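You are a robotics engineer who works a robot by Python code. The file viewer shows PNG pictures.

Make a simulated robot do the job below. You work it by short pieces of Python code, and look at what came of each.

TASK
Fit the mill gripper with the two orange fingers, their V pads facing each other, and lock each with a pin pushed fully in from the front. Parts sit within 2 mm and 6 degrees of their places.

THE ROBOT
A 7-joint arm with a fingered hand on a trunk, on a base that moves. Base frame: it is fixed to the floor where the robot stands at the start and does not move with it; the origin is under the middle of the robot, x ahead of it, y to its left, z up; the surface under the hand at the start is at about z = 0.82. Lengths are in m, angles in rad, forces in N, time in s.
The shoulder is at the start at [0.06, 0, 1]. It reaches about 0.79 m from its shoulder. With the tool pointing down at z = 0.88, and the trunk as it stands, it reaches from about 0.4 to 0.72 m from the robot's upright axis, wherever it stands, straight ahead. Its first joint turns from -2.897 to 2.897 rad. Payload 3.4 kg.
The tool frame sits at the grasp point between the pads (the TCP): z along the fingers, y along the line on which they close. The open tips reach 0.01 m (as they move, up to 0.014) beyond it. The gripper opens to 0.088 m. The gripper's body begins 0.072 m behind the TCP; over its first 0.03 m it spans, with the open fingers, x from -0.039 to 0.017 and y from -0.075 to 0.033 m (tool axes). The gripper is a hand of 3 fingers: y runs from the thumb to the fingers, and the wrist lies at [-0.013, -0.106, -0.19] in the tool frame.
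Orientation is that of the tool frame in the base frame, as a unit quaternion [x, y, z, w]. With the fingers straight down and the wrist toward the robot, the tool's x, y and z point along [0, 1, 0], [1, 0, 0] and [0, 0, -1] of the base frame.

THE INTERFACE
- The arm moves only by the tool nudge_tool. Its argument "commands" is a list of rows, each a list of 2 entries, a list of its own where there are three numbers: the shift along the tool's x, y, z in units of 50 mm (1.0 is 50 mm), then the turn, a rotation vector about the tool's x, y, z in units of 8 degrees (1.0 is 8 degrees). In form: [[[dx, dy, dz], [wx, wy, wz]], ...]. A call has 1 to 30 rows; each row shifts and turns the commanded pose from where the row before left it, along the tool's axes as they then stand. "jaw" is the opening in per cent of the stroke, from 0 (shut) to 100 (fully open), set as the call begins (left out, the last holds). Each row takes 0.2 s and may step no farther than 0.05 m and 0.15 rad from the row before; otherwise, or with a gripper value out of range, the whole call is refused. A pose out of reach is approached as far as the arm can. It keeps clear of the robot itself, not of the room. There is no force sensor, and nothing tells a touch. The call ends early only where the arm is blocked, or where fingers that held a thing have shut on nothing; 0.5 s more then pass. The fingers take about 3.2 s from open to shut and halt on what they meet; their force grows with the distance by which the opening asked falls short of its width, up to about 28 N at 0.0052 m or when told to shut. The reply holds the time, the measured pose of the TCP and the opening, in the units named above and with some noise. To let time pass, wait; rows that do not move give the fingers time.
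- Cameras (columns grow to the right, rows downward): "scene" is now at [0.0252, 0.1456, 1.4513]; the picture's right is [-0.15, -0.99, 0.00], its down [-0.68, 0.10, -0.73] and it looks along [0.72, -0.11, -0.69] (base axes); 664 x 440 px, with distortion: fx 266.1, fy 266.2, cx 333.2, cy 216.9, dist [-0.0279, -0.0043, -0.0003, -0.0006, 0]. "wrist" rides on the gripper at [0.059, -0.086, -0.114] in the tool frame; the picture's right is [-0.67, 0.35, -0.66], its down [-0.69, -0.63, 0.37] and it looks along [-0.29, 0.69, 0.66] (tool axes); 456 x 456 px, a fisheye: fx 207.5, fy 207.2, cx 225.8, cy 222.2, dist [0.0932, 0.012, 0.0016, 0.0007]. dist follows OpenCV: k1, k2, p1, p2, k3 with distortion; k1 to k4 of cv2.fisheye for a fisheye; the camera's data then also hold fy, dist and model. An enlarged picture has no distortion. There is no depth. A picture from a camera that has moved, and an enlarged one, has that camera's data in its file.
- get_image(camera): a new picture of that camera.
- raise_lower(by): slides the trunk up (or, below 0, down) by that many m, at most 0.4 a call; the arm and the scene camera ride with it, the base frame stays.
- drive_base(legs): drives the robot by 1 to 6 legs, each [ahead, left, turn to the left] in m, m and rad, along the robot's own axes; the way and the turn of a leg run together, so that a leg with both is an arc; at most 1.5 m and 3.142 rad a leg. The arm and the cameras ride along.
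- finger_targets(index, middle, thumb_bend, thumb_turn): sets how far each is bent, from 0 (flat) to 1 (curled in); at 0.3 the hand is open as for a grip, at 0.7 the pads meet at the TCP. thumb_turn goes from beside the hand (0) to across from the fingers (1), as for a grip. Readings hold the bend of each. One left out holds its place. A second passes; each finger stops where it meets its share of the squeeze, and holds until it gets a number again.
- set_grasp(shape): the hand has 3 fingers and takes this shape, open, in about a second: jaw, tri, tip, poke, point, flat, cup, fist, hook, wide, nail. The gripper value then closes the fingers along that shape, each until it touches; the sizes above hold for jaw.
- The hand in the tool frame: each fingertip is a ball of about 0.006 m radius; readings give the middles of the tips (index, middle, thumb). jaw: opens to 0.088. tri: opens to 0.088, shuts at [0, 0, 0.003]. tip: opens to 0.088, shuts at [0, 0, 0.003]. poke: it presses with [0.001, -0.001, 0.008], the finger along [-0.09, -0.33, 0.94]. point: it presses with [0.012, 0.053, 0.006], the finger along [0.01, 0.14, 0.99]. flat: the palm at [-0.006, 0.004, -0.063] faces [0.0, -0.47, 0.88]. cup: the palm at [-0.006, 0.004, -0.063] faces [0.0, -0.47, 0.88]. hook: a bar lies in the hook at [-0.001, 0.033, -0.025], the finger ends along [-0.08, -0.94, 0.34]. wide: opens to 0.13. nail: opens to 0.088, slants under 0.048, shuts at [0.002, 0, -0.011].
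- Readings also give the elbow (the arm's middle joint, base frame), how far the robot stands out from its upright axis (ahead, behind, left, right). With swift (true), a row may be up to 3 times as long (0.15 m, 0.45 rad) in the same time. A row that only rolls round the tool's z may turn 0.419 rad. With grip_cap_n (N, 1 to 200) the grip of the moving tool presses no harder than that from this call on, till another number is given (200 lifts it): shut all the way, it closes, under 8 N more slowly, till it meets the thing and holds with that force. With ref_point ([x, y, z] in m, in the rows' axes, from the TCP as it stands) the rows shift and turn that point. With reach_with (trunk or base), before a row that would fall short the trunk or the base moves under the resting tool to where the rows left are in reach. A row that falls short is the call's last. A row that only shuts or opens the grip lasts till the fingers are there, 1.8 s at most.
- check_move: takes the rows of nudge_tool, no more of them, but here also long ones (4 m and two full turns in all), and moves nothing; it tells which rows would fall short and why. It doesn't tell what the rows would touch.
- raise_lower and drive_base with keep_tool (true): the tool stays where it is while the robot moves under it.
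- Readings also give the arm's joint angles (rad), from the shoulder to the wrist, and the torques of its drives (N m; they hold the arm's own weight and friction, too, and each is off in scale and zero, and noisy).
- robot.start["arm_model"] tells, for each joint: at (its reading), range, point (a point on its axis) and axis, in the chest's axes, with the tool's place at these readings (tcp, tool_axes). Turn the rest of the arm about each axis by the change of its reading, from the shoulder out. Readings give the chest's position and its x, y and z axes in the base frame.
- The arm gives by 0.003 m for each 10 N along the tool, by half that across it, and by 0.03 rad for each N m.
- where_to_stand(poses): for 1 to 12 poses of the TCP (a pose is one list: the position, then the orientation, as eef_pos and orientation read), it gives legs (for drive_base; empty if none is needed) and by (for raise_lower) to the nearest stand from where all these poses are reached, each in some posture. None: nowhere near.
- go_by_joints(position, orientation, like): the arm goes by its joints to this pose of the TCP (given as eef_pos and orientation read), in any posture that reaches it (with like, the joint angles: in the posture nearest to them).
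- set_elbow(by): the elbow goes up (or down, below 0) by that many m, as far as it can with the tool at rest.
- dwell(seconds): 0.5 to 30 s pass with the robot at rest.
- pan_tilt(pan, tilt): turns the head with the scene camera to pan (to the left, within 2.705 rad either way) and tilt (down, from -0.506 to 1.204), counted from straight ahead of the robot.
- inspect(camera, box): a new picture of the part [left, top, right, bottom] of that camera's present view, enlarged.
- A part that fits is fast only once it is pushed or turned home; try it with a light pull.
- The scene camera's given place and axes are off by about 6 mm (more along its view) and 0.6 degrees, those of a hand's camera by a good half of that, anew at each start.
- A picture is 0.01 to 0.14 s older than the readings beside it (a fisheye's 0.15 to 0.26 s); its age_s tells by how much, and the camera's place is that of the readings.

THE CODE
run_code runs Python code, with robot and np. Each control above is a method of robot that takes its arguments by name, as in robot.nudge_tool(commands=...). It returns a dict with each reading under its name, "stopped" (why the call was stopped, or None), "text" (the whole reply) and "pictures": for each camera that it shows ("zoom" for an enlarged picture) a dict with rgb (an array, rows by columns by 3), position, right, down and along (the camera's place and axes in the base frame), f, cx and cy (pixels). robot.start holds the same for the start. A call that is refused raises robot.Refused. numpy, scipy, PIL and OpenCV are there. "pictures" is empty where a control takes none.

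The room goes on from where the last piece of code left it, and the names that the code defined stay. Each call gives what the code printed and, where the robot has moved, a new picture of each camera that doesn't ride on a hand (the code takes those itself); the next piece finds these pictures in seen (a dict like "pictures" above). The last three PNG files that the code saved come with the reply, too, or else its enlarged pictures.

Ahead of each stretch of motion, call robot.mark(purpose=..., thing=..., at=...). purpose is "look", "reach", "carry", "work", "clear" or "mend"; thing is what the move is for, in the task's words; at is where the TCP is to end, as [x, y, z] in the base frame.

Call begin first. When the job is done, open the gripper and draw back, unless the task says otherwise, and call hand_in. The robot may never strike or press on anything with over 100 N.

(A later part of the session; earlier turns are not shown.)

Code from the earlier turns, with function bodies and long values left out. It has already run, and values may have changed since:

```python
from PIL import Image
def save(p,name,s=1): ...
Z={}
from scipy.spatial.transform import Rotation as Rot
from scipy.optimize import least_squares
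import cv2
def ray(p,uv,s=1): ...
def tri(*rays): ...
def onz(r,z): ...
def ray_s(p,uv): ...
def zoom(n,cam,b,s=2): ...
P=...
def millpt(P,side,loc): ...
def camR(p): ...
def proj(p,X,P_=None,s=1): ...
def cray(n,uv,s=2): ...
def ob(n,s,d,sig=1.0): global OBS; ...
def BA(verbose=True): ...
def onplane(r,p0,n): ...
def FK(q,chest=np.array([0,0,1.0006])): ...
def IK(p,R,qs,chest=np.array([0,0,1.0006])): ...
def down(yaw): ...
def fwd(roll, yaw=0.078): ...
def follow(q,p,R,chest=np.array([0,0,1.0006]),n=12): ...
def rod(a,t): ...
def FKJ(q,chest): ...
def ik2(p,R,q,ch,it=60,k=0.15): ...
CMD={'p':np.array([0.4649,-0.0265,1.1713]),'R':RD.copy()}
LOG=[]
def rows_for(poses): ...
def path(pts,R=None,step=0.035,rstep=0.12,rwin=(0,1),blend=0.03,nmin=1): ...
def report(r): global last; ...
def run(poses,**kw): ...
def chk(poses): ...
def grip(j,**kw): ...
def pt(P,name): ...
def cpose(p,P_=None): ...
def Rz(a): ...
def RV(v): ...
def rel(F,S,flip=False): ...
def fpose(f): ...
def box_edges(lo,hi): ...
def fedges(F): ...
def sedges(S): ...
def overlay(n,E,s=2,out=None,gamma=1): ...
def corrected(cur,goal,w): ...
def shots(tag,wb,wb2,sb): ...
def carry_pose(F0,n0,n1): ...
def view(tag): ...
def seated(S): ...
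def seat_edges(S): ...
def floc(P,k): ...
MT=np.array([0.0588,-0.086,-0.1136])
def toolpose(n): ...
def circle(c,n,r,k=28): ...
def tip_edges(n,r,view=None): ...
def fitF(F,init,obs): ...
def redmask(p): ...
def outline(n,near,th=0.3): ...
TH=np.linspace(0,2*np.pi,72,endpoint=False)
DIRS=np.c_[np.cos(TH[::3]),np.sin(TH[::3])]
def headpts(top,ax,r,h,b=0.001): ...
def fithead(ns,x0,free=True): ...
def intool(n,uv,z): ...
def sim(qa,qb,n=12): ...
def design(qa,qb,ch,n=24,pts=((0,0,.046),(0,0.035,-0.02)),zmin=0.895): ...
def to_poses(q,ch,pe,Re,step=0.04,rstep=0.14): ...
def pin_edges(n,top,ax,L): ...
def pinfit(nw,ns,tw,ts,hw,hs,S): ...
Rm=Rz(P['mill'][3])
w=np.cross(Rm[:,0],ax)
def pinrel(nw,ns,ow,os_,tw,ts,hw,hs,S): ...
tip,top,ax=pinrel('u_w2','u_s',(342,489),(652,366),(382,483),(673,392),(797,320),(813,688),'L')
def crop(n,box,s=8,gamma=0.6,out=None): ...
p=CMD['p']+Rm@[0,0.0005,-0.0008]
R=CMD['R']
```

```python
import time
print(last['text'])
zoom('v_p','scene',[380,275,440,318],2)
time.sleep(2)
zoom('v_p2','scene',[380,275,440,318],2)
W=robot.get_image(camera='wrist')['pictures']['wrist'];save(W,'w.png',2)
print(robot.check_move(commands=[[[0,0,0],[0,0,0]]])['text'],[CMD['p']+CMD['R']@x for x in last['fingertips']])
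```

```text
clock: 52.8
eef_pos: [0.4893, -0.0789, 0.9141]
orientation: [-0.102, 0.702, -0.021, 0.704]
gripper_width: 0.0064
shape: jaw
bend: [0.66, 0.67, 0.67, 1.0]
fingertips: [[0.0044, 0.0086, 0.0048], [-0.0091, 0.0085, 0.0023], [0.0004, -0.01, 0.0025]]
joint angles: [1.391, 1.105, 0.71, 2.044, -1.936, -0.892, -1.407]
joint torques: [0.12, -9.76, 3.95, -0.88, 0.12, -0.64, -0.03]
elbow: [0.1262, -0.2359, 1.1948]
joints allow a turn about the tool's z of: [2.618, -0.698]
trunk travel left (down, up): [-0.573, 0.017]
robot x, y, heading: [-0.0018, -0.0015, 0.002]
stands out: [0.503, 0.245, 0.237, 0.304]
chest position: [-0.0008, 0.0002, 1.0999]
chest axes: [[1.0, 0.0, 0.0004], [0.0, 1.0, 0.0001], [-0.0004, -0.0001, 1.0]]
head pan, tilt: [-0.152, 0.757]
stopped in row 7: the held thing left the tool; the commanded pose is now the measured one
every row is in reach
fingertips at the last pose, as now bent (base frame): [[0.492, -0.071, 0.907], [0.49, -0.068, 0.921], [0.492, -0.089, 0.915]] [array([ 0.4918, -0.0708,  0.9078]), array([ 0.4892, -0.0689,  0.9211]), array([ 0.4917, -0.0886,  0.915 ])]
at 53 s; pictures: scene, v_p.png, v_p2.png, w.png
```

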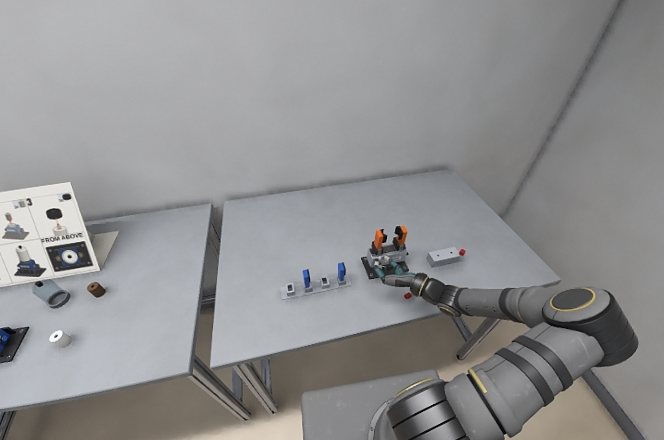

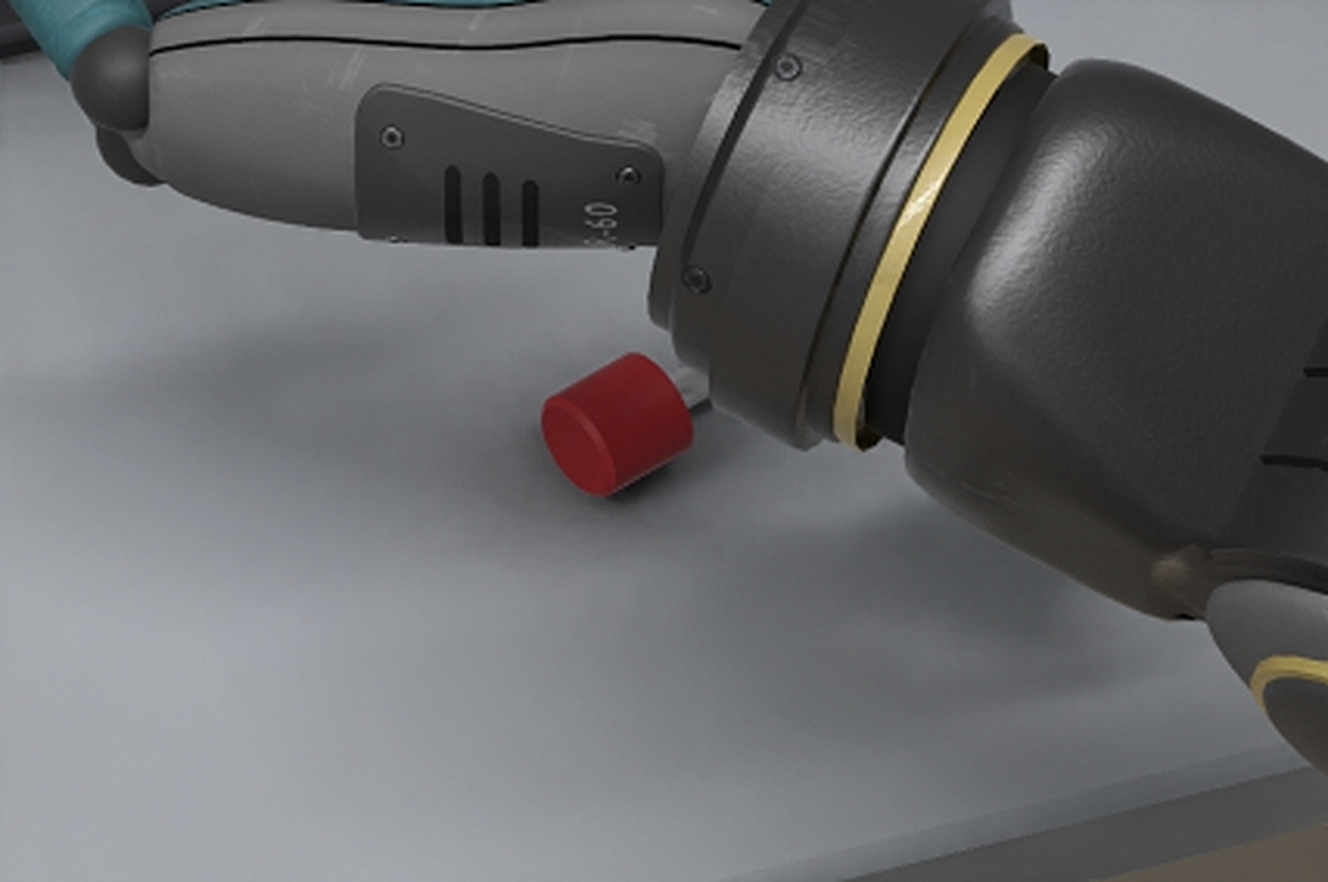

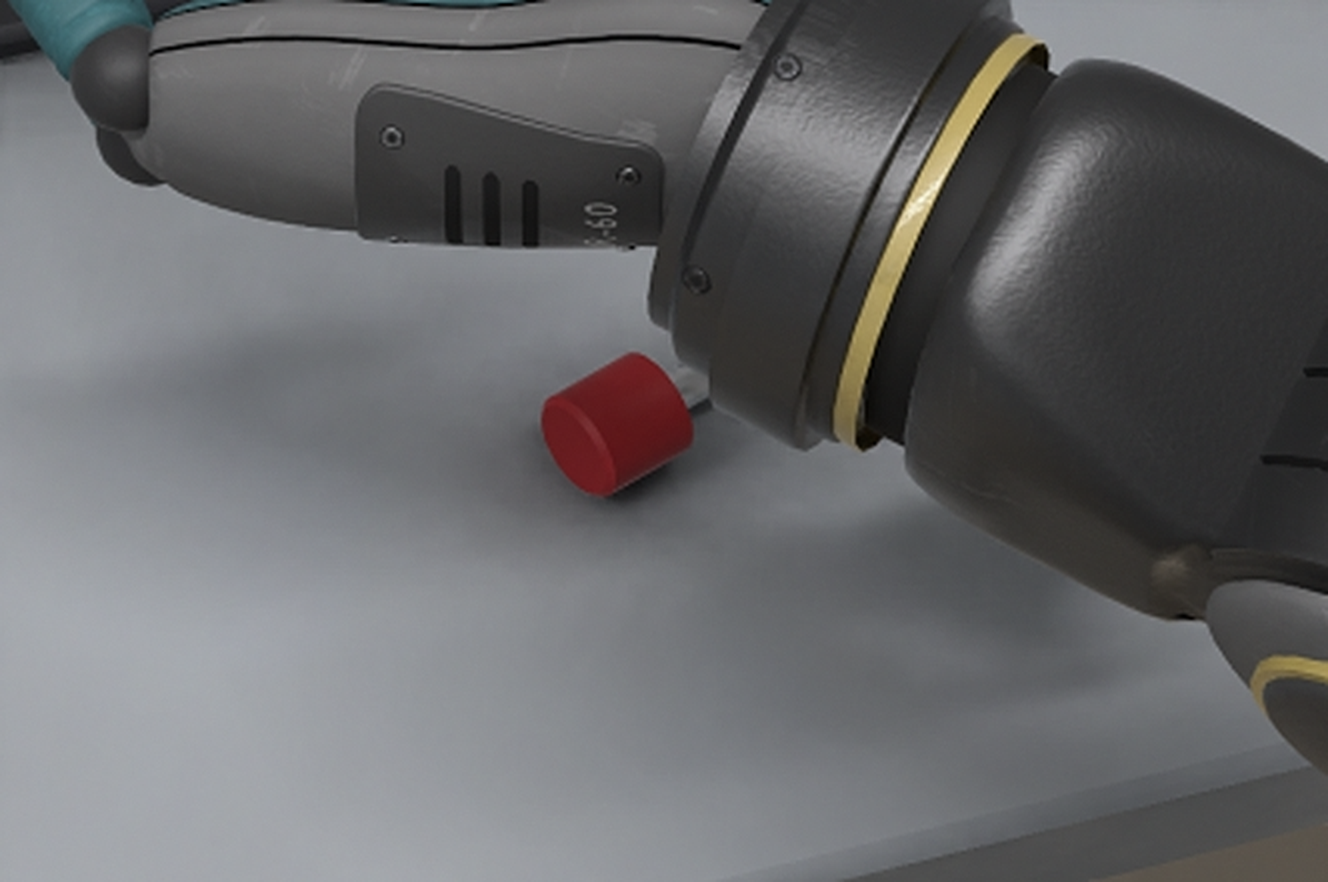

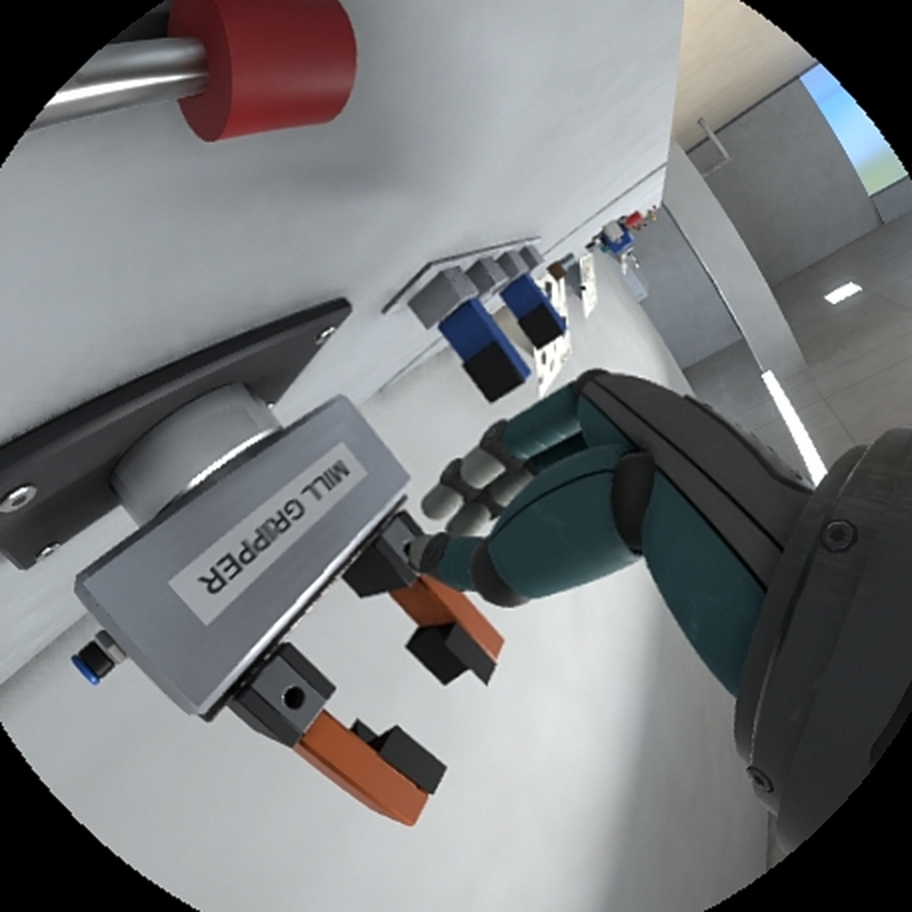

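```python
zoom('v_w3','wrist',[40,2,185,80],2)
view('u');view('v')
ob('u_w2',2,{'L.h':(342,489),'L.fl':(466,527),'L.fr':(375,646),'L.dl':(283,312),'L.dr':(186,419)})
ob('u_w',2,{'F1g.tf':(604,810),'F1g.rf':(634,742),'F1g.tfd':(488,676),'F1g.rfd':(524,617),'F1g.tb':(498,809),'F1g.tbd':(391,690),'R.h':(44,866)})
ob('v_w2',2,{'L.fr':(538,626),'L.dl':(433,268),'L.dr':(338,386)})
ob('v_w',2,{'F1g.tf':(694,821),'F1g.rf':(720,747),'F1g.tfd':(571,678),'F1g.rfd':(605,614),'F1g.tb':(572,820),'F1g.tbd':(460,693),'R.h':(118,888)})
BA(False)
tu,Ru=toolpose('u_w');tv,Rv=toolpose('v_w');tt,Rt=toolpose('t_w')
print('moved',(tv-tu)@Rm*1000,Rot.from_matrix(Rv@Ru.T).as_rotvec())
tip,top,ax=pinrel('u_w2','u_s',(342,489),(652,366),(382,483),(673,392),(797,320),(813,688),'L')
tin=(tip-tu)@Ru;print(tin,'tip would be',(tv+Rv@tin-pt(P,'L.h'))@Rm*1000,'at t',(tt+Rt@tin-pt(P,'L.h'))@Rm*1000)
for (c,r),t in zip(LOG[-3:],(tt,tu,tv)): print((t-c['p'])*1000)
for z in (0.829,0.832): print(onz(cray('v_p',(574,448)),z),onz(cray('v_p',(700,383)),z))
```

```text
rms 0.7035871197561253 [('j_w2', 'R.ibr', array([2.8, 1.6])), ('c_w2', 'L.ibl', array([ 1.7, -2.7])), ('c_w', 'F1c.rb', array([-2.7,  1.3])), ('j_w2', 'R.br', array([-2.2, -2. ]))]
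moved [17.6321  0.1887 -2.3006] [-0.0004  0.0015 -0.0042]
shift [0.2102 0.9879] [ 0.2809 -2.9693]
[0.0002, 0.0002] [0.0005, 0.0005] L 0.04477850913981846 tip-hole mm [-4.9801 -0.523   0.6876] top [-49.7567  -0.2512   0.9885] axis [ 1.     -0.0061 -0.0067]
[-0.0033  0.0015  0.0394] tip would be [12.6704 -0.5004 -1.6745] at t [-26.3847  -1.7418   1.5887]
[ 0.511  -0.3912  0.0826]
[ 0.6107 -1.1445  0.5776]
[ 1.2665 -1.4022 -0.923 ]
[ 0.4023 -0.135   0.829 ] [ 0.4099 -0.1576  0.829 ]
[ 0.4008 -0.1339  0.832 ] [ 0.4083 -0.1563  0.832 ]
at 53 s; pictures: v_w3.png
```

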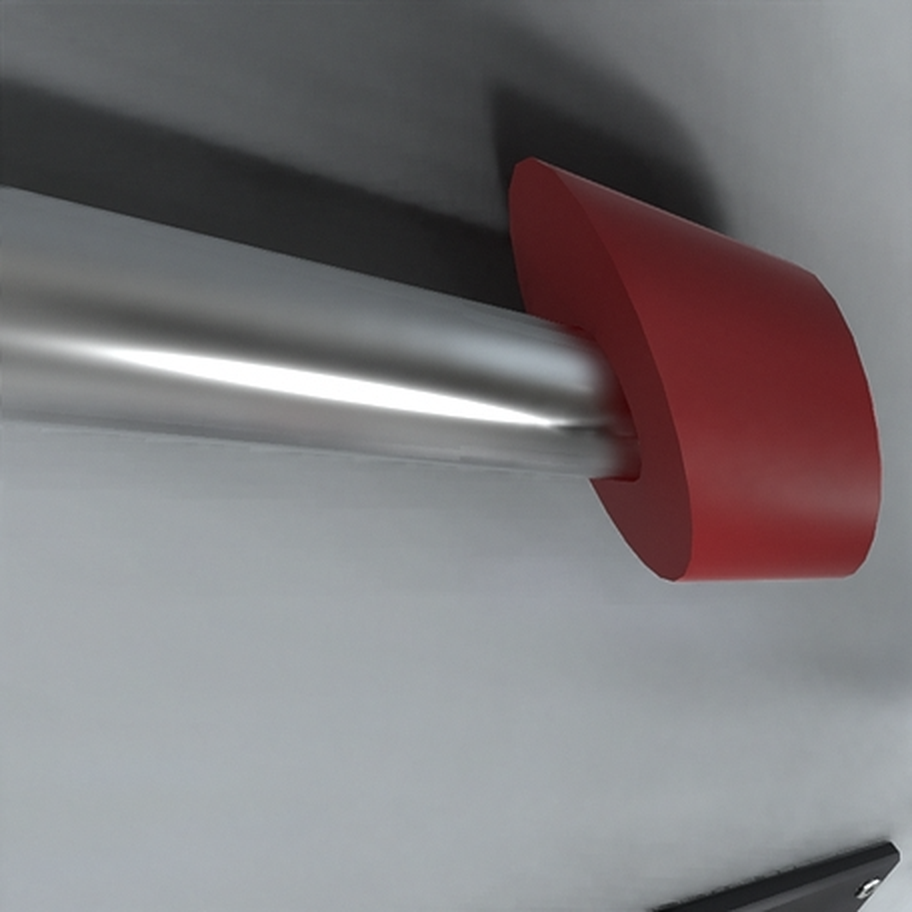

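```python
def axv(yaw,pit): return np.array([np.cos(yaw)*np.cos(pit),np.sin(yaw)*np.cos(pit),np.sin(pit)])
def headpts(top,ax,r=0.0079,h=0.0162,b=0.001):
    ax=ax/np.linalg.norm(ax);a=np.cross(ax,[0.55,0.6,0.58]);a/=np.linalg.norm(a);c=np.cross(ax,a);ring=np.outer(np.cos(TH),a)+np.outer(np.sin(TH),c)
    return np.concatenate([top+ax*z+ring*rr for z,rr in((0,r-b),(b,r),(h,r))])
def fitlying(ns,x0,free=7):
    Cs=[outline(n,x0[:3]+0.008*axv(*x0[3:5])) for n in ns]
    def res(x):
        y=np.r_[x,x0[len(x):]];X=headpts(y[:3],axv(y[3],y[4]),y[5],y[6])
        return np.concatenate([((proj(Z[n],X,s=2)@DIRS.T).max(0)-(c@DIRS.T).max(0)-0.4)/2 for n,c in zip(ns,Cs)])
    o=least_squares(res,x0[:free],x_scale=0.001);print(o.x,o.fun.std());return o.x
hp=fitlying(['v_p','v_w3'],np.array([0.402,-0.135,0.83,-1.25,0,0.008,0.016]))
ch=np.array(last['chest position']);qn=np.array(last['joint angles'])
for yaw in (hp[3]+np.pi/2,):
    for s in ([.6,.6,0,2,.3,.4,-.9],[1,.6,.4,2,-1,-.4,-.5]):
        q,e,J=ik2(hp[:3]+[0,0,0.002],down(yaw),np.array(s,float),ch);print(yaw,q.round(2),e,J[3])
H=pt(P,'R.h')
for roll in (0,15,25):
    R=Rm@RV([np.radians(roll),0,0])@down(np.pi/2)
    for d in (-0.06,-0.02):
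        q,e,J=ik2(H+Rm@[d,0,0],R,np.array([.6,1,.3,.8,.3,1.6,-2]),ch);print(roll,d,q.round(2),round(e,4),J[3],J[5])
```

```text
[ 0.4032 -0.1355  0.8273 -1.2212 -0.0544  0.008   0.0162] 0.6812322232846637
0.34958436495122225 [ 1.46  0.83  0.85  2.22  0.32  0.05 -1.55] 1.3230825404751068e-12 [ 0.1081 -0.2043  1.2584]
0.34958436495122225 [ 1.12  0.65  0.5   2.22 -1.67 -0.28  0.6 ] 1.4151280709582506e-10 [ 0.1533 -0.1568  1.2892]
0 -0.06 [ 0.97  0.95  0.68  1.32  0.01  1.35 -2.09] 0.0 [ 0.2065 -0.1761  1.2287] [ 0.4831 -0.2556  1.107 ]
0 -0.02 [ 0.82  1.07  0.62  1.06  0.03  1.43 -2.06] 0.0 [ 0.2387 -0.1636  1.2016] [ 0.523  -0.2523  1.107 ]
15 -0.06 [ 1.02  1.17  0.78  1.1   0.05  1.56 -2.11] 0.0 [ 0.2105 -0.2005  1.1787] [ 0.4869 -0.301   1.0731]
15 -0.02 [ 0.84  1.29  0.7   0.78  0.1   1.68 -2.09] 0.0 [ 0.2486 -0.1765  1.1478] [ 0.5267 -0.2976  1.0731]
25 -0.06 [ 1.02  1.32  0.83  0.93  0.08  1.72 -2.11] 0.0 [ 0.2172 -0.2063  1.142 ] [ 0.4889 -0.3257  1.0445]
25 -0.02 [ 0.76  1.48  0.7   0.46  0.19  1.9  -2.08] 0.0 [ 0.2642 -0.1651  1.0983] [ 0.5288 -0.3224  1.0445]
at 53 s; pictures: none, as the robot has not moved
```

```python
CMD['p']=CMD['p']+[0.0005,0,-0.0003]
Rp=down(hp[3]+np.pi/2);g=hp[:3]+axv(hp[3],0)*0.0055+[0,0,0.0025]
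pre=g+[0,0,0.035]
qb,e,J=ik2(pre,Rp,np.array([1.2,.7,.6,2.2,0,.1,-1.3]),ch);print(qb,e)
qq=design(qn,qb,ch,pts=((0,0,.01),(0,0.04,-0.02)),zmin=0.852)
for q in qq[::2]:
    p,R,J,_=FKJ(q,ch);print(q.round(2),'tcp',p.round(3),'cam',(p+R@MT).round(3),'el',J[3].round(2))
ps=to_poses(qq,ch,pre,Rp);chk(ps)
RT=Rm@RV([np.radians(15),0,0])@down(np.pi/2)
nxt=[(g,Rp),(g+[0,0,0.05],Rp),(H+Rm@[-0.06,0,0],RT),(H+Rm@[-0.02,0,0],RT)]
chk(ps+nxt)
```

```text
[ 1.5404  0.735   0.9467  2.2277  0.0901  0.1458 -1.2615] 2.2180609035859787e-12
[ 1.39  1.1   0.71  2.04 -1.94 -0.89 -1.41] tcp [ 0.489 -0.079  0.914] cam [ 0.387 -0.187  0.872] el [ 0.13 -0.24  1.19]
[ 1.45  1.06  0.73  2.14 -1.82 -0.82 -1.38] tcp [ 0.477 -0.088  0.909] cam [ 0.36  -0.181  0.873] el [ 0.11 -0.24  1.21]
[ 1.51  1.02  0.76  2.23 -1.7  -0.73 -1.34] tcp [ 0.466 -0.096  0.903] cam [ 0.335 -0.173  0.877] el [ 0.1  -0.23  1.22]
[ 1.56  0.98  0.8   2.3  -1.56 -0.63 -1.31] tcp [ 0.458 -0.105  0.896] cam [ 0.318 -0.166  0.884] el [ 0.09 -0.23  1.23]
[ 1.59  0.94  0.86  2.34 -1.41 -0.52 -1.28] tcp [ 0.454 -0.114  0.891] cam [ 0.307 -0.159  0.894] el [ 0.08 -0.22  1.24]
[ 1.62  0.9   0.93  2.35 -1.24 -0.41 -1.25] tcp [ 0.452 -0.123  0.889] cam [ 0.301 -0.152  0.907] el [ 0.08 -0.22  1.24]
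[ 1.63  0.87  0.99  2.36 -1.05 -0.3  -1.23] tcp [ 0.449 -0.129  0.889] cam [ 0.299 -0.143  0.922] el [ 0.08 -0.21  1.25]
[ 1.63  0.83  1.04  2.35 -0.85 -0.21 -1.22] tcp [ 0.445 -0.132  0.888] cam [ 0.299 -0.134  0.937] el [ 0.08 -0.21  1.26]
[ 1.62  0.8   1.06  2.34 -0.65 -0.13 -1.21] tcp [ 0.439 -0.134  0.887] cam [ 0.299 -0.125  0.949] el [ 0.08 -0.2   1.27]
[ 1.61  0.77  1.06  2.32 -0.46 -0.06 -1.22] tcp [ 0.431 -0.136  0.883] cam [ 0.299 -0.118  0.959] el [ 0.08 -0.19  1.28]
[ 1.59  0.75  1.04  2.29 -0.27  0.01 -1.23] tcp [ 0.422 -0.138  0.876] cam [ 0.299 -0.114  0.967] el [ 0.09 -0.19  1.28]
[ 1.57  0.74  1.    2.26 -0.09  0.08 -1.24] tcp [ 0.412 -0.14   0.87 ] cam [ 0.301 -0.113  0.973] el [ 0.09 -0.19  1.28]
[ 1.54  0.74  0.95  2.23  0.09  0.15 -1.26] tcp [ 0.405 -0.141  0.865] cam [ 0.304 -0.115  0.978] el [ 0.09 -0.19  1.28]
17 every row is in reach
fingertips at the last pose, as now bent (base frame): [[0.412, -0.133, 0.861], [0.417, -0.146, 0.862], [0.396, -0.144, 0.863]]
21 every row is in reach
fingertips at the last pose, as now bent (base frame): [[0.496, -0.139, 0.916], [0.51, -0.138, 0.917], [0.502, -0.157, 0.913]]
at 53 s; pictures: scene
```

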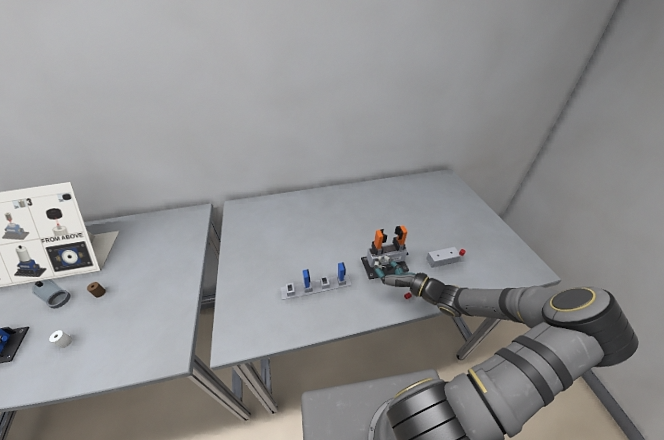

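```python
robot.mark(purpose='mend',thing='pick up the fallen first pin',at=g.tolist())
run(ps,jaw=34)
zoom('w_w','wrist',[160,215,280,335],2);zoom('w_s','scene',[385,268,440,315],2);
```

```text
stopped None t 56.9 pos [0.4048, -0.141, 0.8652] err [-0.0002 -0.0003  0.0004] rot err [-0.0018 -0.0061  0.0014]
 width 0.0295 tips [[0.0052, 0.0208, 0.0038], [-0.0091, 0.0204, 0.0026], [-0.0001, -0.0215, 0.0024]] bend [0.56, 0.56, 0.57, 1.0]
 q [1.648, 0.848, 1.066, 2.231, -0.681, 0.182, -0.564] tau [0.26, -7.18, 3.78, -2.57, 0.11, -0.28, 0.04] chest [-0.001, 0.0003, 1.0994] elbow [0.075, -0.207, 1.2603]
at 57 s; pictures: scene, w_w.png, w_s.png
```

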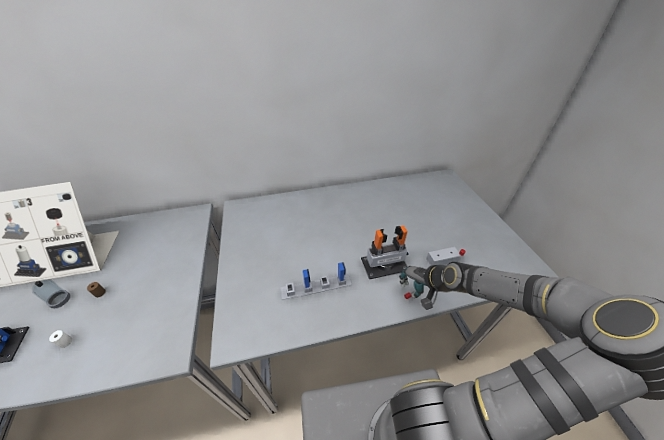

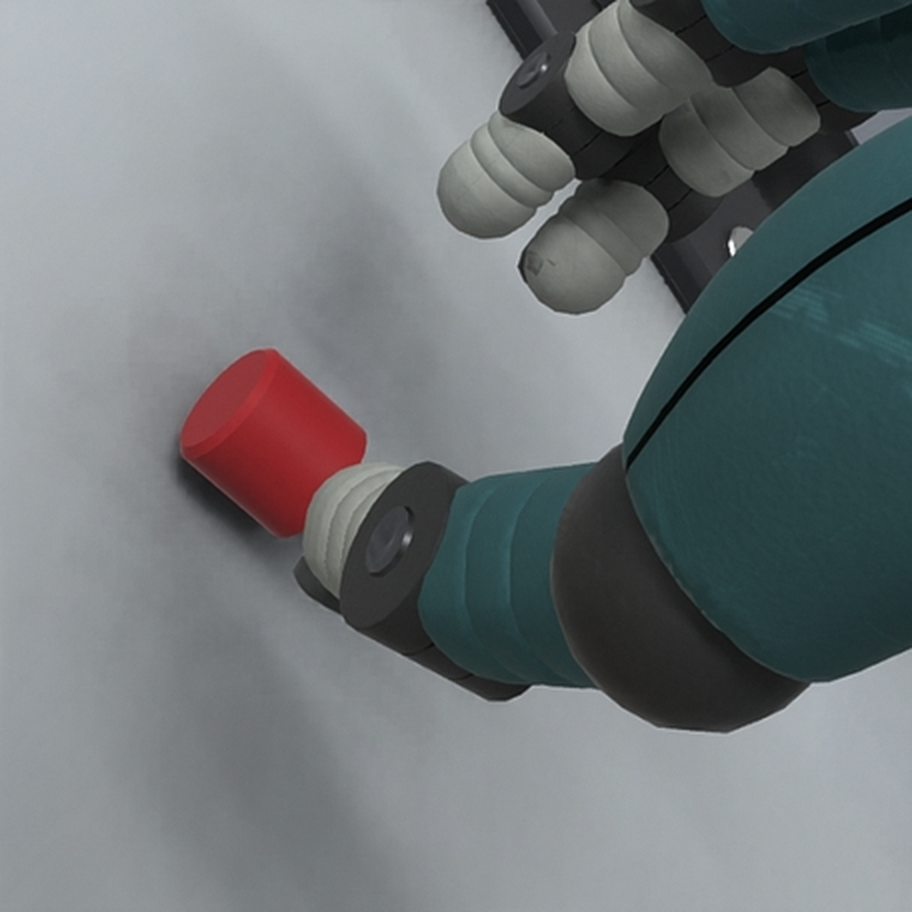

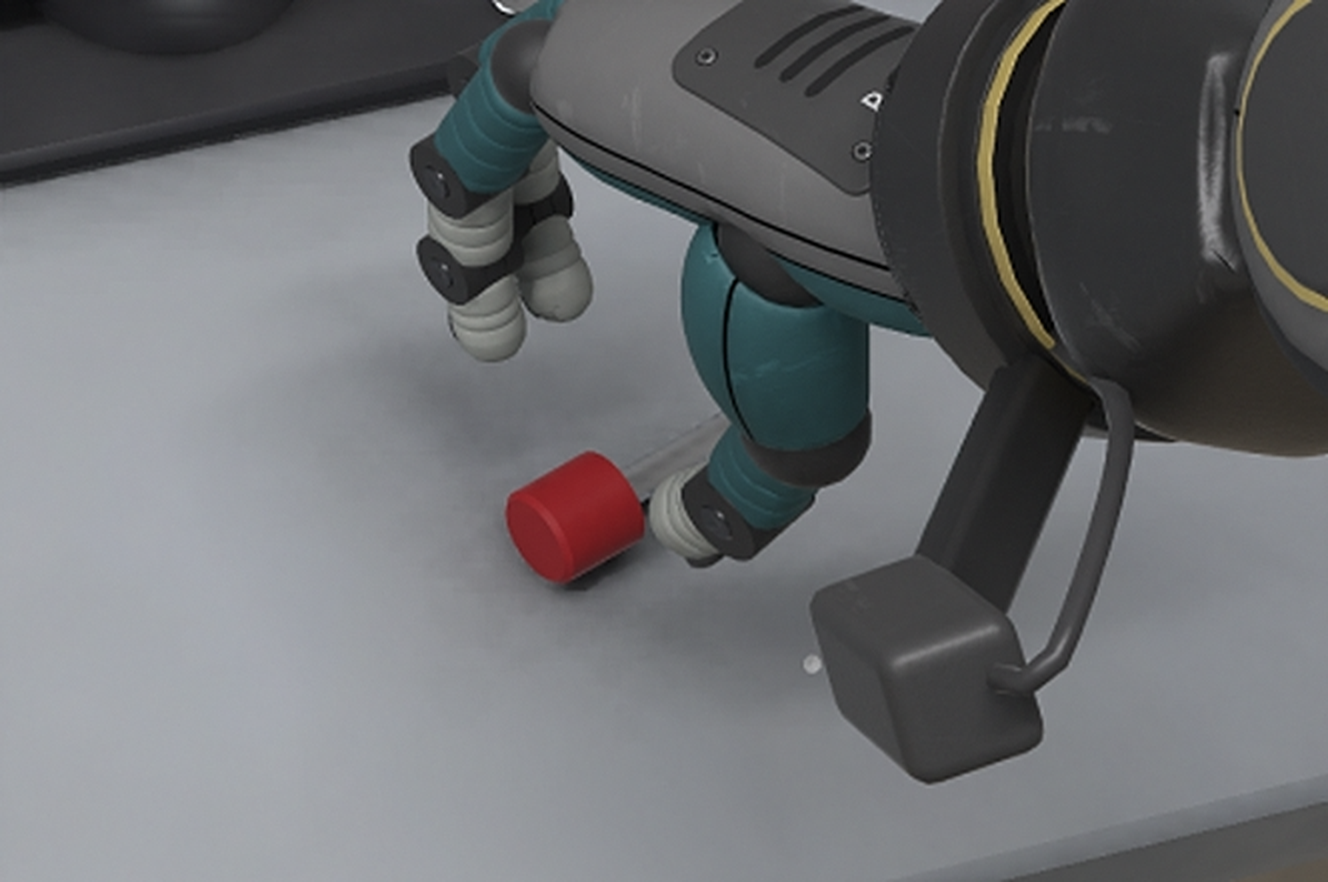

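```python
def fitlying(ns,x0,free=(0,1,2,3,4)):
    Cs=[outline(n,x0[:3]+0.008*axv(*x0[3:5])) for n in ns];free=list(free)
    def full(x): y=x0.copy();y[free]=x;return y
    def res(x):
        y=full(x);X=headpts(y[:3],axv(y[3],y[4]),y[5],y[6])
        return np.concatenate([((proj(Z[n],X,s=2)@DIRS.T).max(0)-(c@DIRS.T).max(0)-0.4)/2 for n,c in zip(ns,Cs)])
    o=least_squares(res,x0[free],x_scale=0.001,loss='soft_l1',f_scale=0.5);print(ns,full(o.x),o.fun.std());return full(o.x)
x0=np.r_[hp[:4],0,0.008,0.016]
a=fitlying(['v_p','w_s'],x0,(0,1,3,4));b=fitlying(['w_w'],x0);c_=fitlying(['w_w'],x0,(0,1,3));d_=fitlying(['v_p','w_s','v_w3','w_w'],x0)
t,R=toolpose('w_w');print(t-CMD['p'])
for x in(a,b,c_,d_): print((x[:3]-t)@R,axv(*x[3:5])@R)
print('table',P['f2'][2]-0.078,P['zr']-0.003,P['blk'][2]-P['bd'][2])
```

```text
['v_p', 'w_s'] [ 0.4032 -0.1358  0.8273 -1.1766 -0.0742  0.008   0.016 ] 0.273185133765892
['w_w'] [ 0.4022 -0.1359  0.8268 -1.2202 -0.0293  0.008   0.016 ] 0.43077971702517037
['w_w'] [ 0.4019 -0.1357  0.8273 -1.2361  0.      0.008   0.016 ] 0.4380943362791968
['v_p', 'w_s', 'v_w3', 'w_w'] [ 0.4032 -0.1357  0.8272 -1.2257 -0.042   0.008   0.016 ] 1.6168607827934702
[-0.0005 -0.0012  0.0002]
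[0.0063 0.0008 0.0377] [-0.9961  0.0455  0.0753]
[ 0.0065 -0.0002  0.0382] [-0.9995  0.0022  0.0304]
[ 0.0068 -0.0005  0.0377] [-0.9999 -0.0136  0.0011]
[0.0064 0.0008 0.0378] [-0.9991 -0.0033  0.0431]
table 0.8184432930466737 [0.8197] 0.8215514258429161
at 57 s; pictures: none, as the robot has not moved
```

```python
g=CMD['p']+CMD['R']@[0.0003,0,0.0355]
run(path([g],step=0.013),jaw=27)
zoom('x_w','wrist',[180,215,280,315],2);zoom('x_s','scene',[388,274,436,316],2)
b=fitlying(['x_w'],x0);c_=fitlying(['x_w'],x0,(0,1,3));t,R=toolpose('x_w');print(t-CMD['p'])
for x in(b,c_): print((x[:3]-t)@R,axv(*x[3:5])@R)
```

```text
stopped None t 58.3 pos [0.405, -0.1412, 0.8295] err [ 0.0001 -0.0008  0.0002] rot err [-0.0018 -0.0061  0.0014]
 width 0.0221 tips [[0.0051, 0.018, 0.003], [-0.0096, 0.0183, 0.0042], [-0.0002, -0.0177, 0.0032]] bend [0.59, 0.59, 0.6, 1.0]
 q [1.531, 0.899, 0.918, 2.199, -0.717, 0.086, -0.567] tau [-0.04, -8.22, 2.57, -1.29, -0.04, -0.1, -0.02] chest [-0.0021, -0.0, 1.1003] elbow [0.0945, -0.2175, 1.2477]
['x_w'] [ 0.4014 -0.1388  0.8284 -0.6545 -0.3678  0.008   0.016 ] 5.982590990981615
['x_w'] [ 0.4019 -0.1359  0.8273 -1.2096  0.      0.008   0.016 ] 11.460811639168217
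[ 0.0011  0.     -0.0001]
[ 0.0031 -0.0038  0.0007] [-0.7875  0.4986  0.3623]
[ 0.0057 -0.0023  0.0018] [-0.9999  0.01    0.0019]
at 58 s; pictures: scene, x_w.png, x_s.png
```

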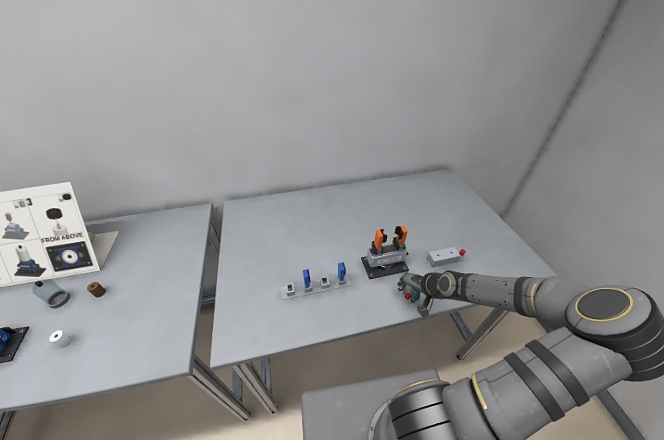

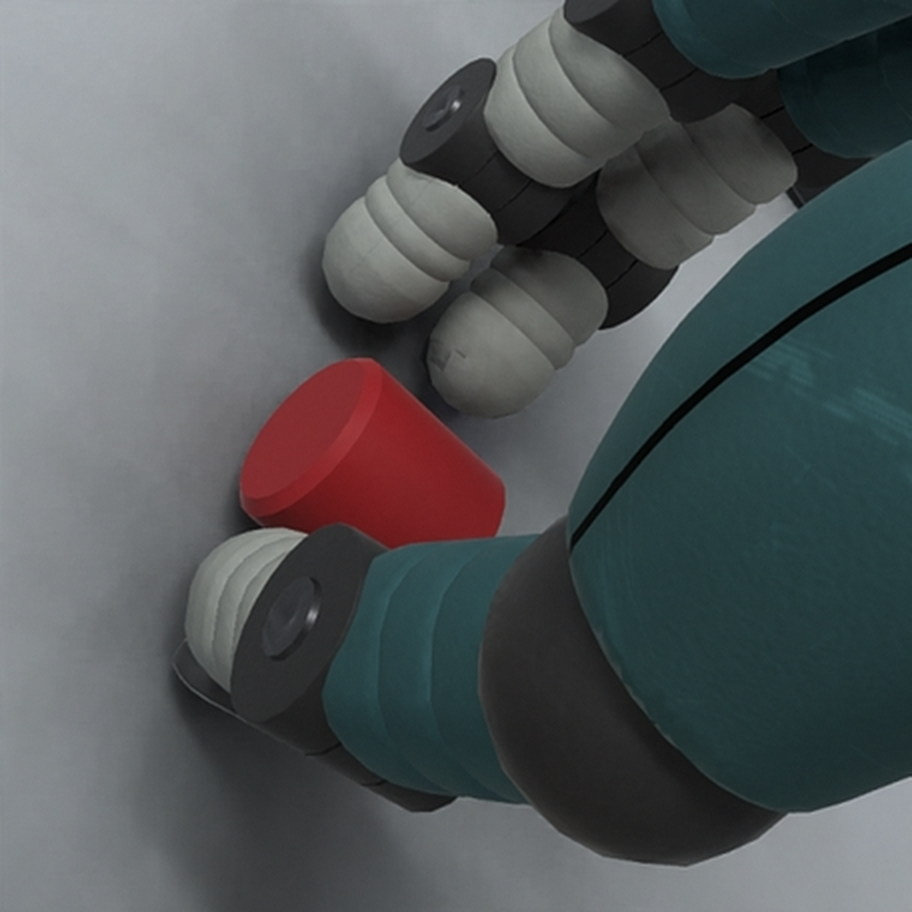

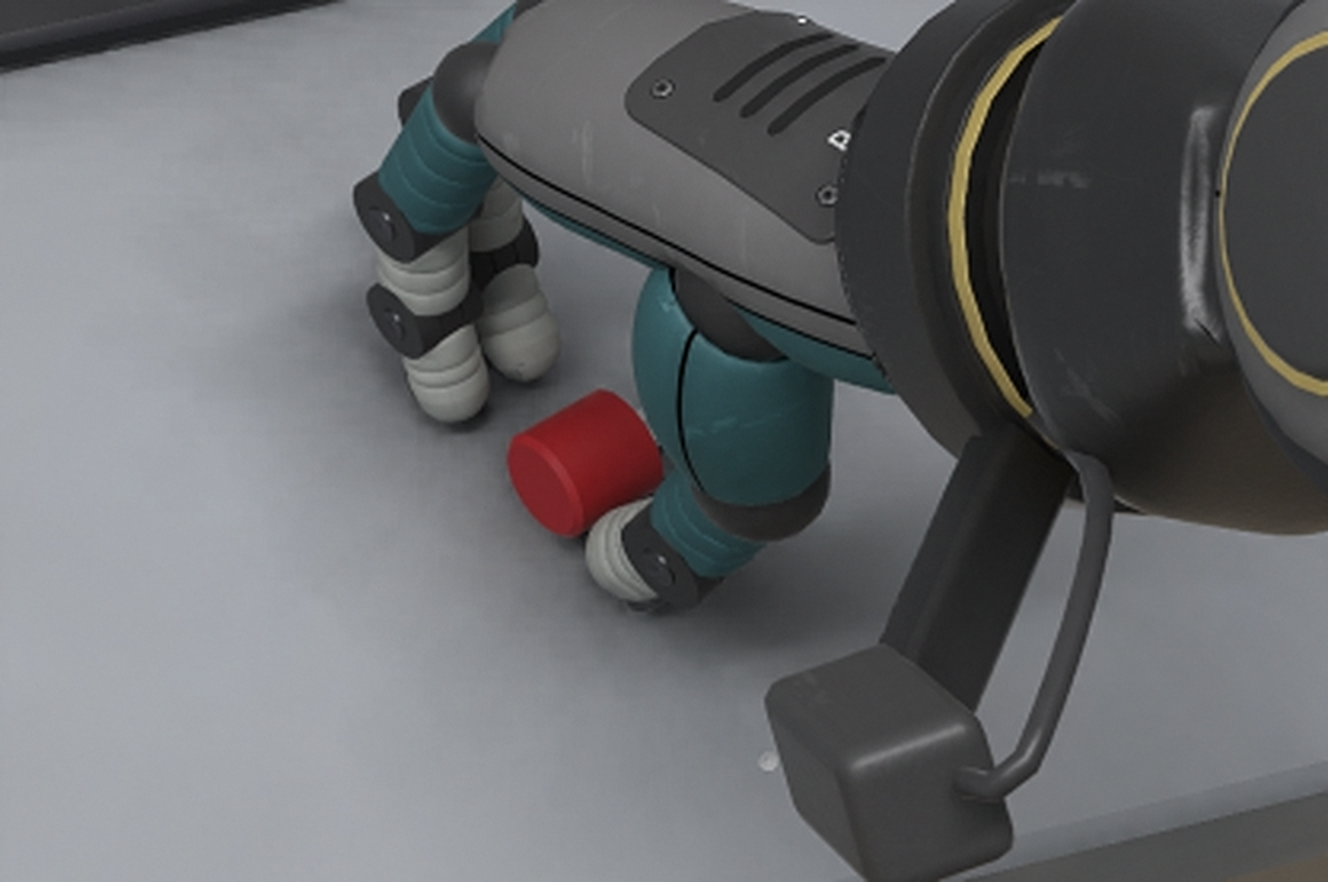

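```python
grip(11,grip_cap_n=16)
zoom('y_w','wrist',[180,215,280,315],2);zoom('y_s','scene',[388,274,436,316],2);
```

```text
stopped None t 59.6 pos [0.4046, -0.1412, 0.8291] err [-0.0003 -0.0008 -0.0002] rot err [-0.0023 -0.0033  0.0014]
 width 0.0127 tips [[0.0043, 0.0109, 0.0026], [-0.0087, 0.0112, 0.0037], [-0.0006, -0.012, 0.0023]] bend [0.66, 0.66, 0.64, 1.0]
 q [1.531, 0.901, 0.916, 2.199, -0.717, 0.086, -0.567] tau [0.37, -7.35, 3.56, -1.81, -0.02, -0.15, -0.02] chest [-0.002, -0.0001, 1.1002] elbow [0.0945, -0.2175, 1.2477]
at 60 s; pictures: scene, y_w.png, y_s.png
```

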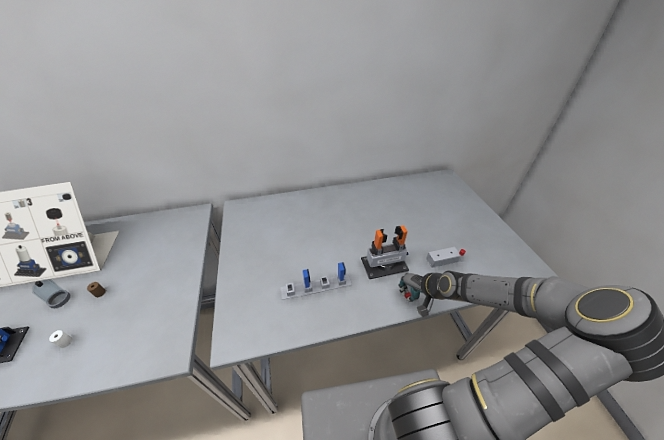

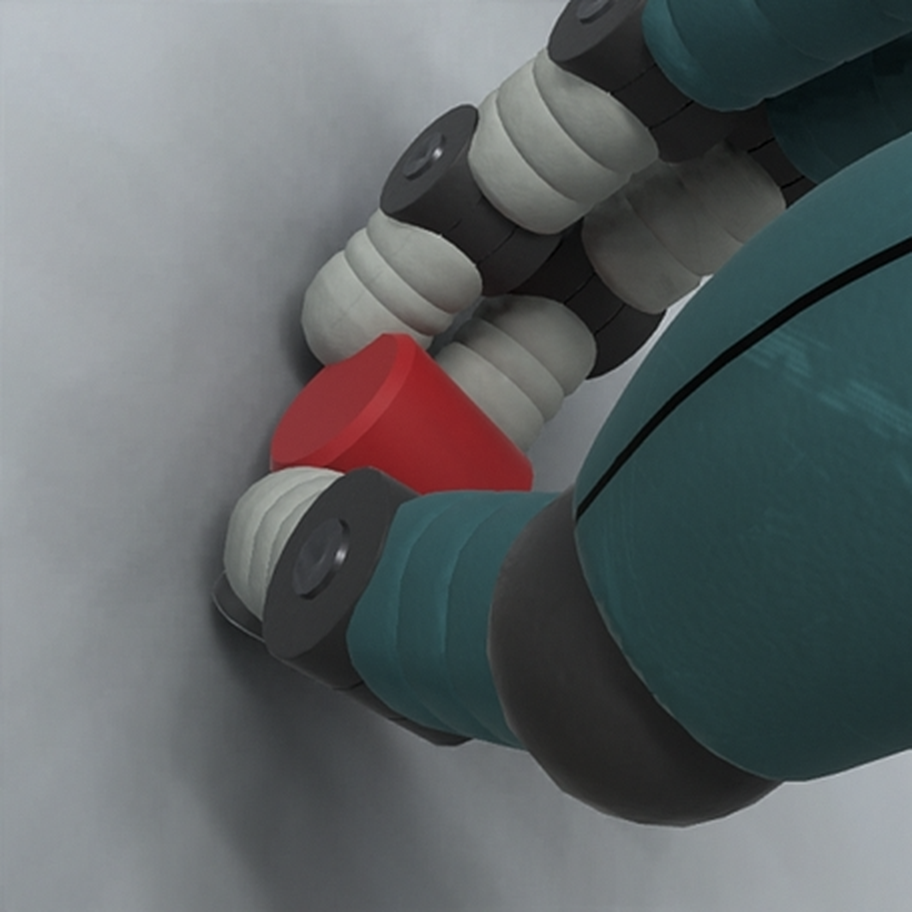

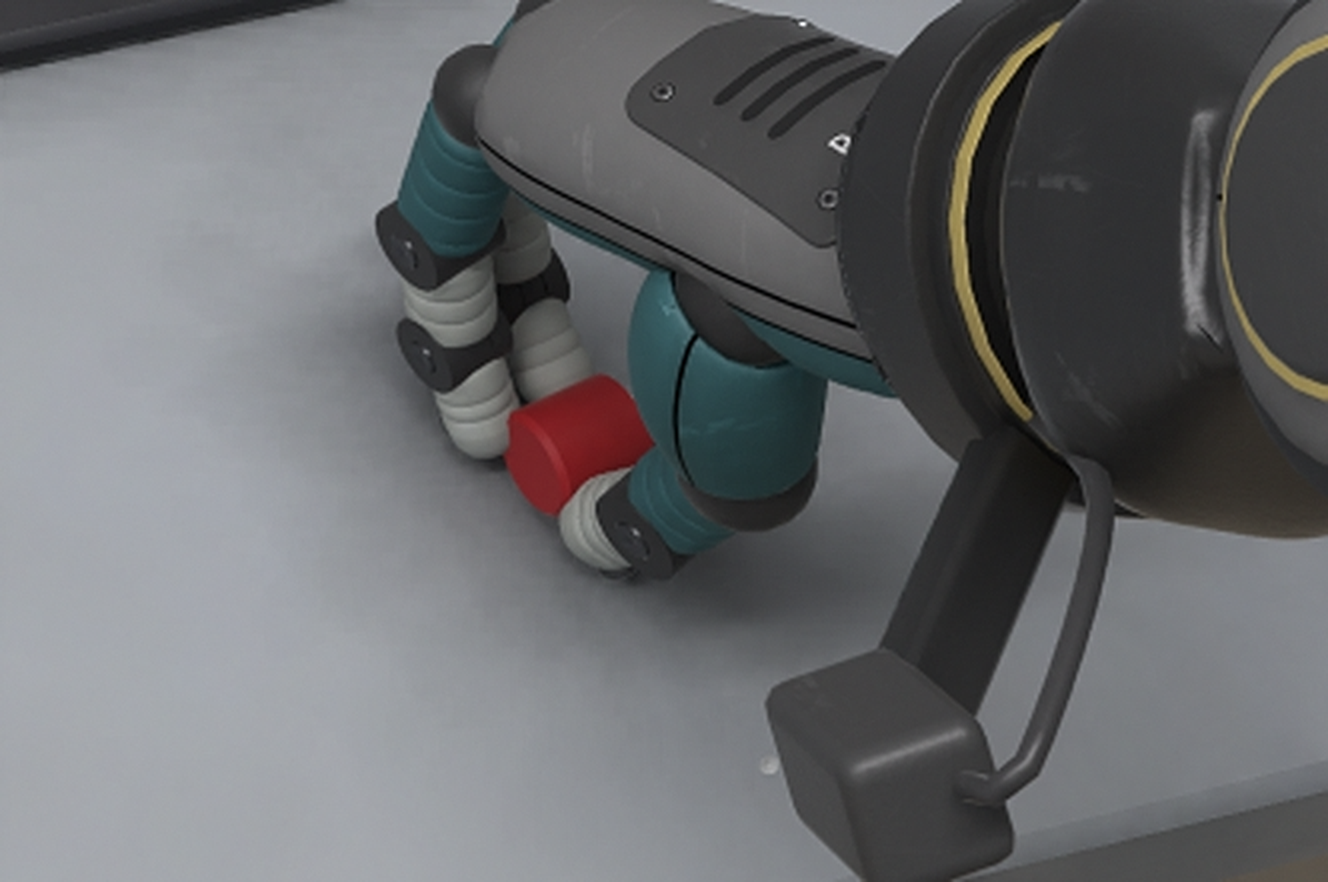

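```python
Rm=Rz(P['mill'][3]);H=pt(P,'R.h')
RT=Rm@RV([np.radians(16),0,0])@down(np.pi/2)
pre=H+Rm@[-0.022,0,0]-RT@[-0.040,0,0.001]
p=CMD['p']
ps=path([p+[0.005,0,0.075],pre],RT,rwin=(0.12,0.95),blend=0.045,step=0.02,rstep=0.13)
if chk(ps):
    robot.mark(purpose='carry',thing='first pin to the right socket hole',at=pre.tolist())
    run(ps)
    shots('z',[150,190,340,380],[200,240,262,302],[378,232,420,272])
```

```text
14 every row is in reach
fingertips at the last pose, as now bent (base frame): [[0.455, -0.141, 0.918], [0.468, -0.14, 0.918], [0.46, -0.163, 0.913]]
stopped None t 62.9 pos [0.4597, -0.1531, 0.9175] err [ 0.0001 -0.0016 -0.0006] rot err [-0.0001 -0.0052 -0.0023]
 width 0.0102 tips [[0.0047, 0.0066, 0.0014], [-0.0101, 0.0106, 0.0035], [0.0001, -0.0096, 0.002]] bend [0.7, 0.67, 0.65, 1.0]
 q [1.215, 1.525, 1.407, 1.1, -0.553, 1.656, -1.801] tau [0.27, -13.26, 5.33, -0.69, 0.51, 0.08, 0.05] chest [-0.0009, -0.0008, 1.0983] elbow [0.1797, -0.2314, 1.1048]
cam [ 0.06   -0.0877 -0.1132]
at 63 s; pictures: scene, z_w.png, z_w2.png, z_s.png
```

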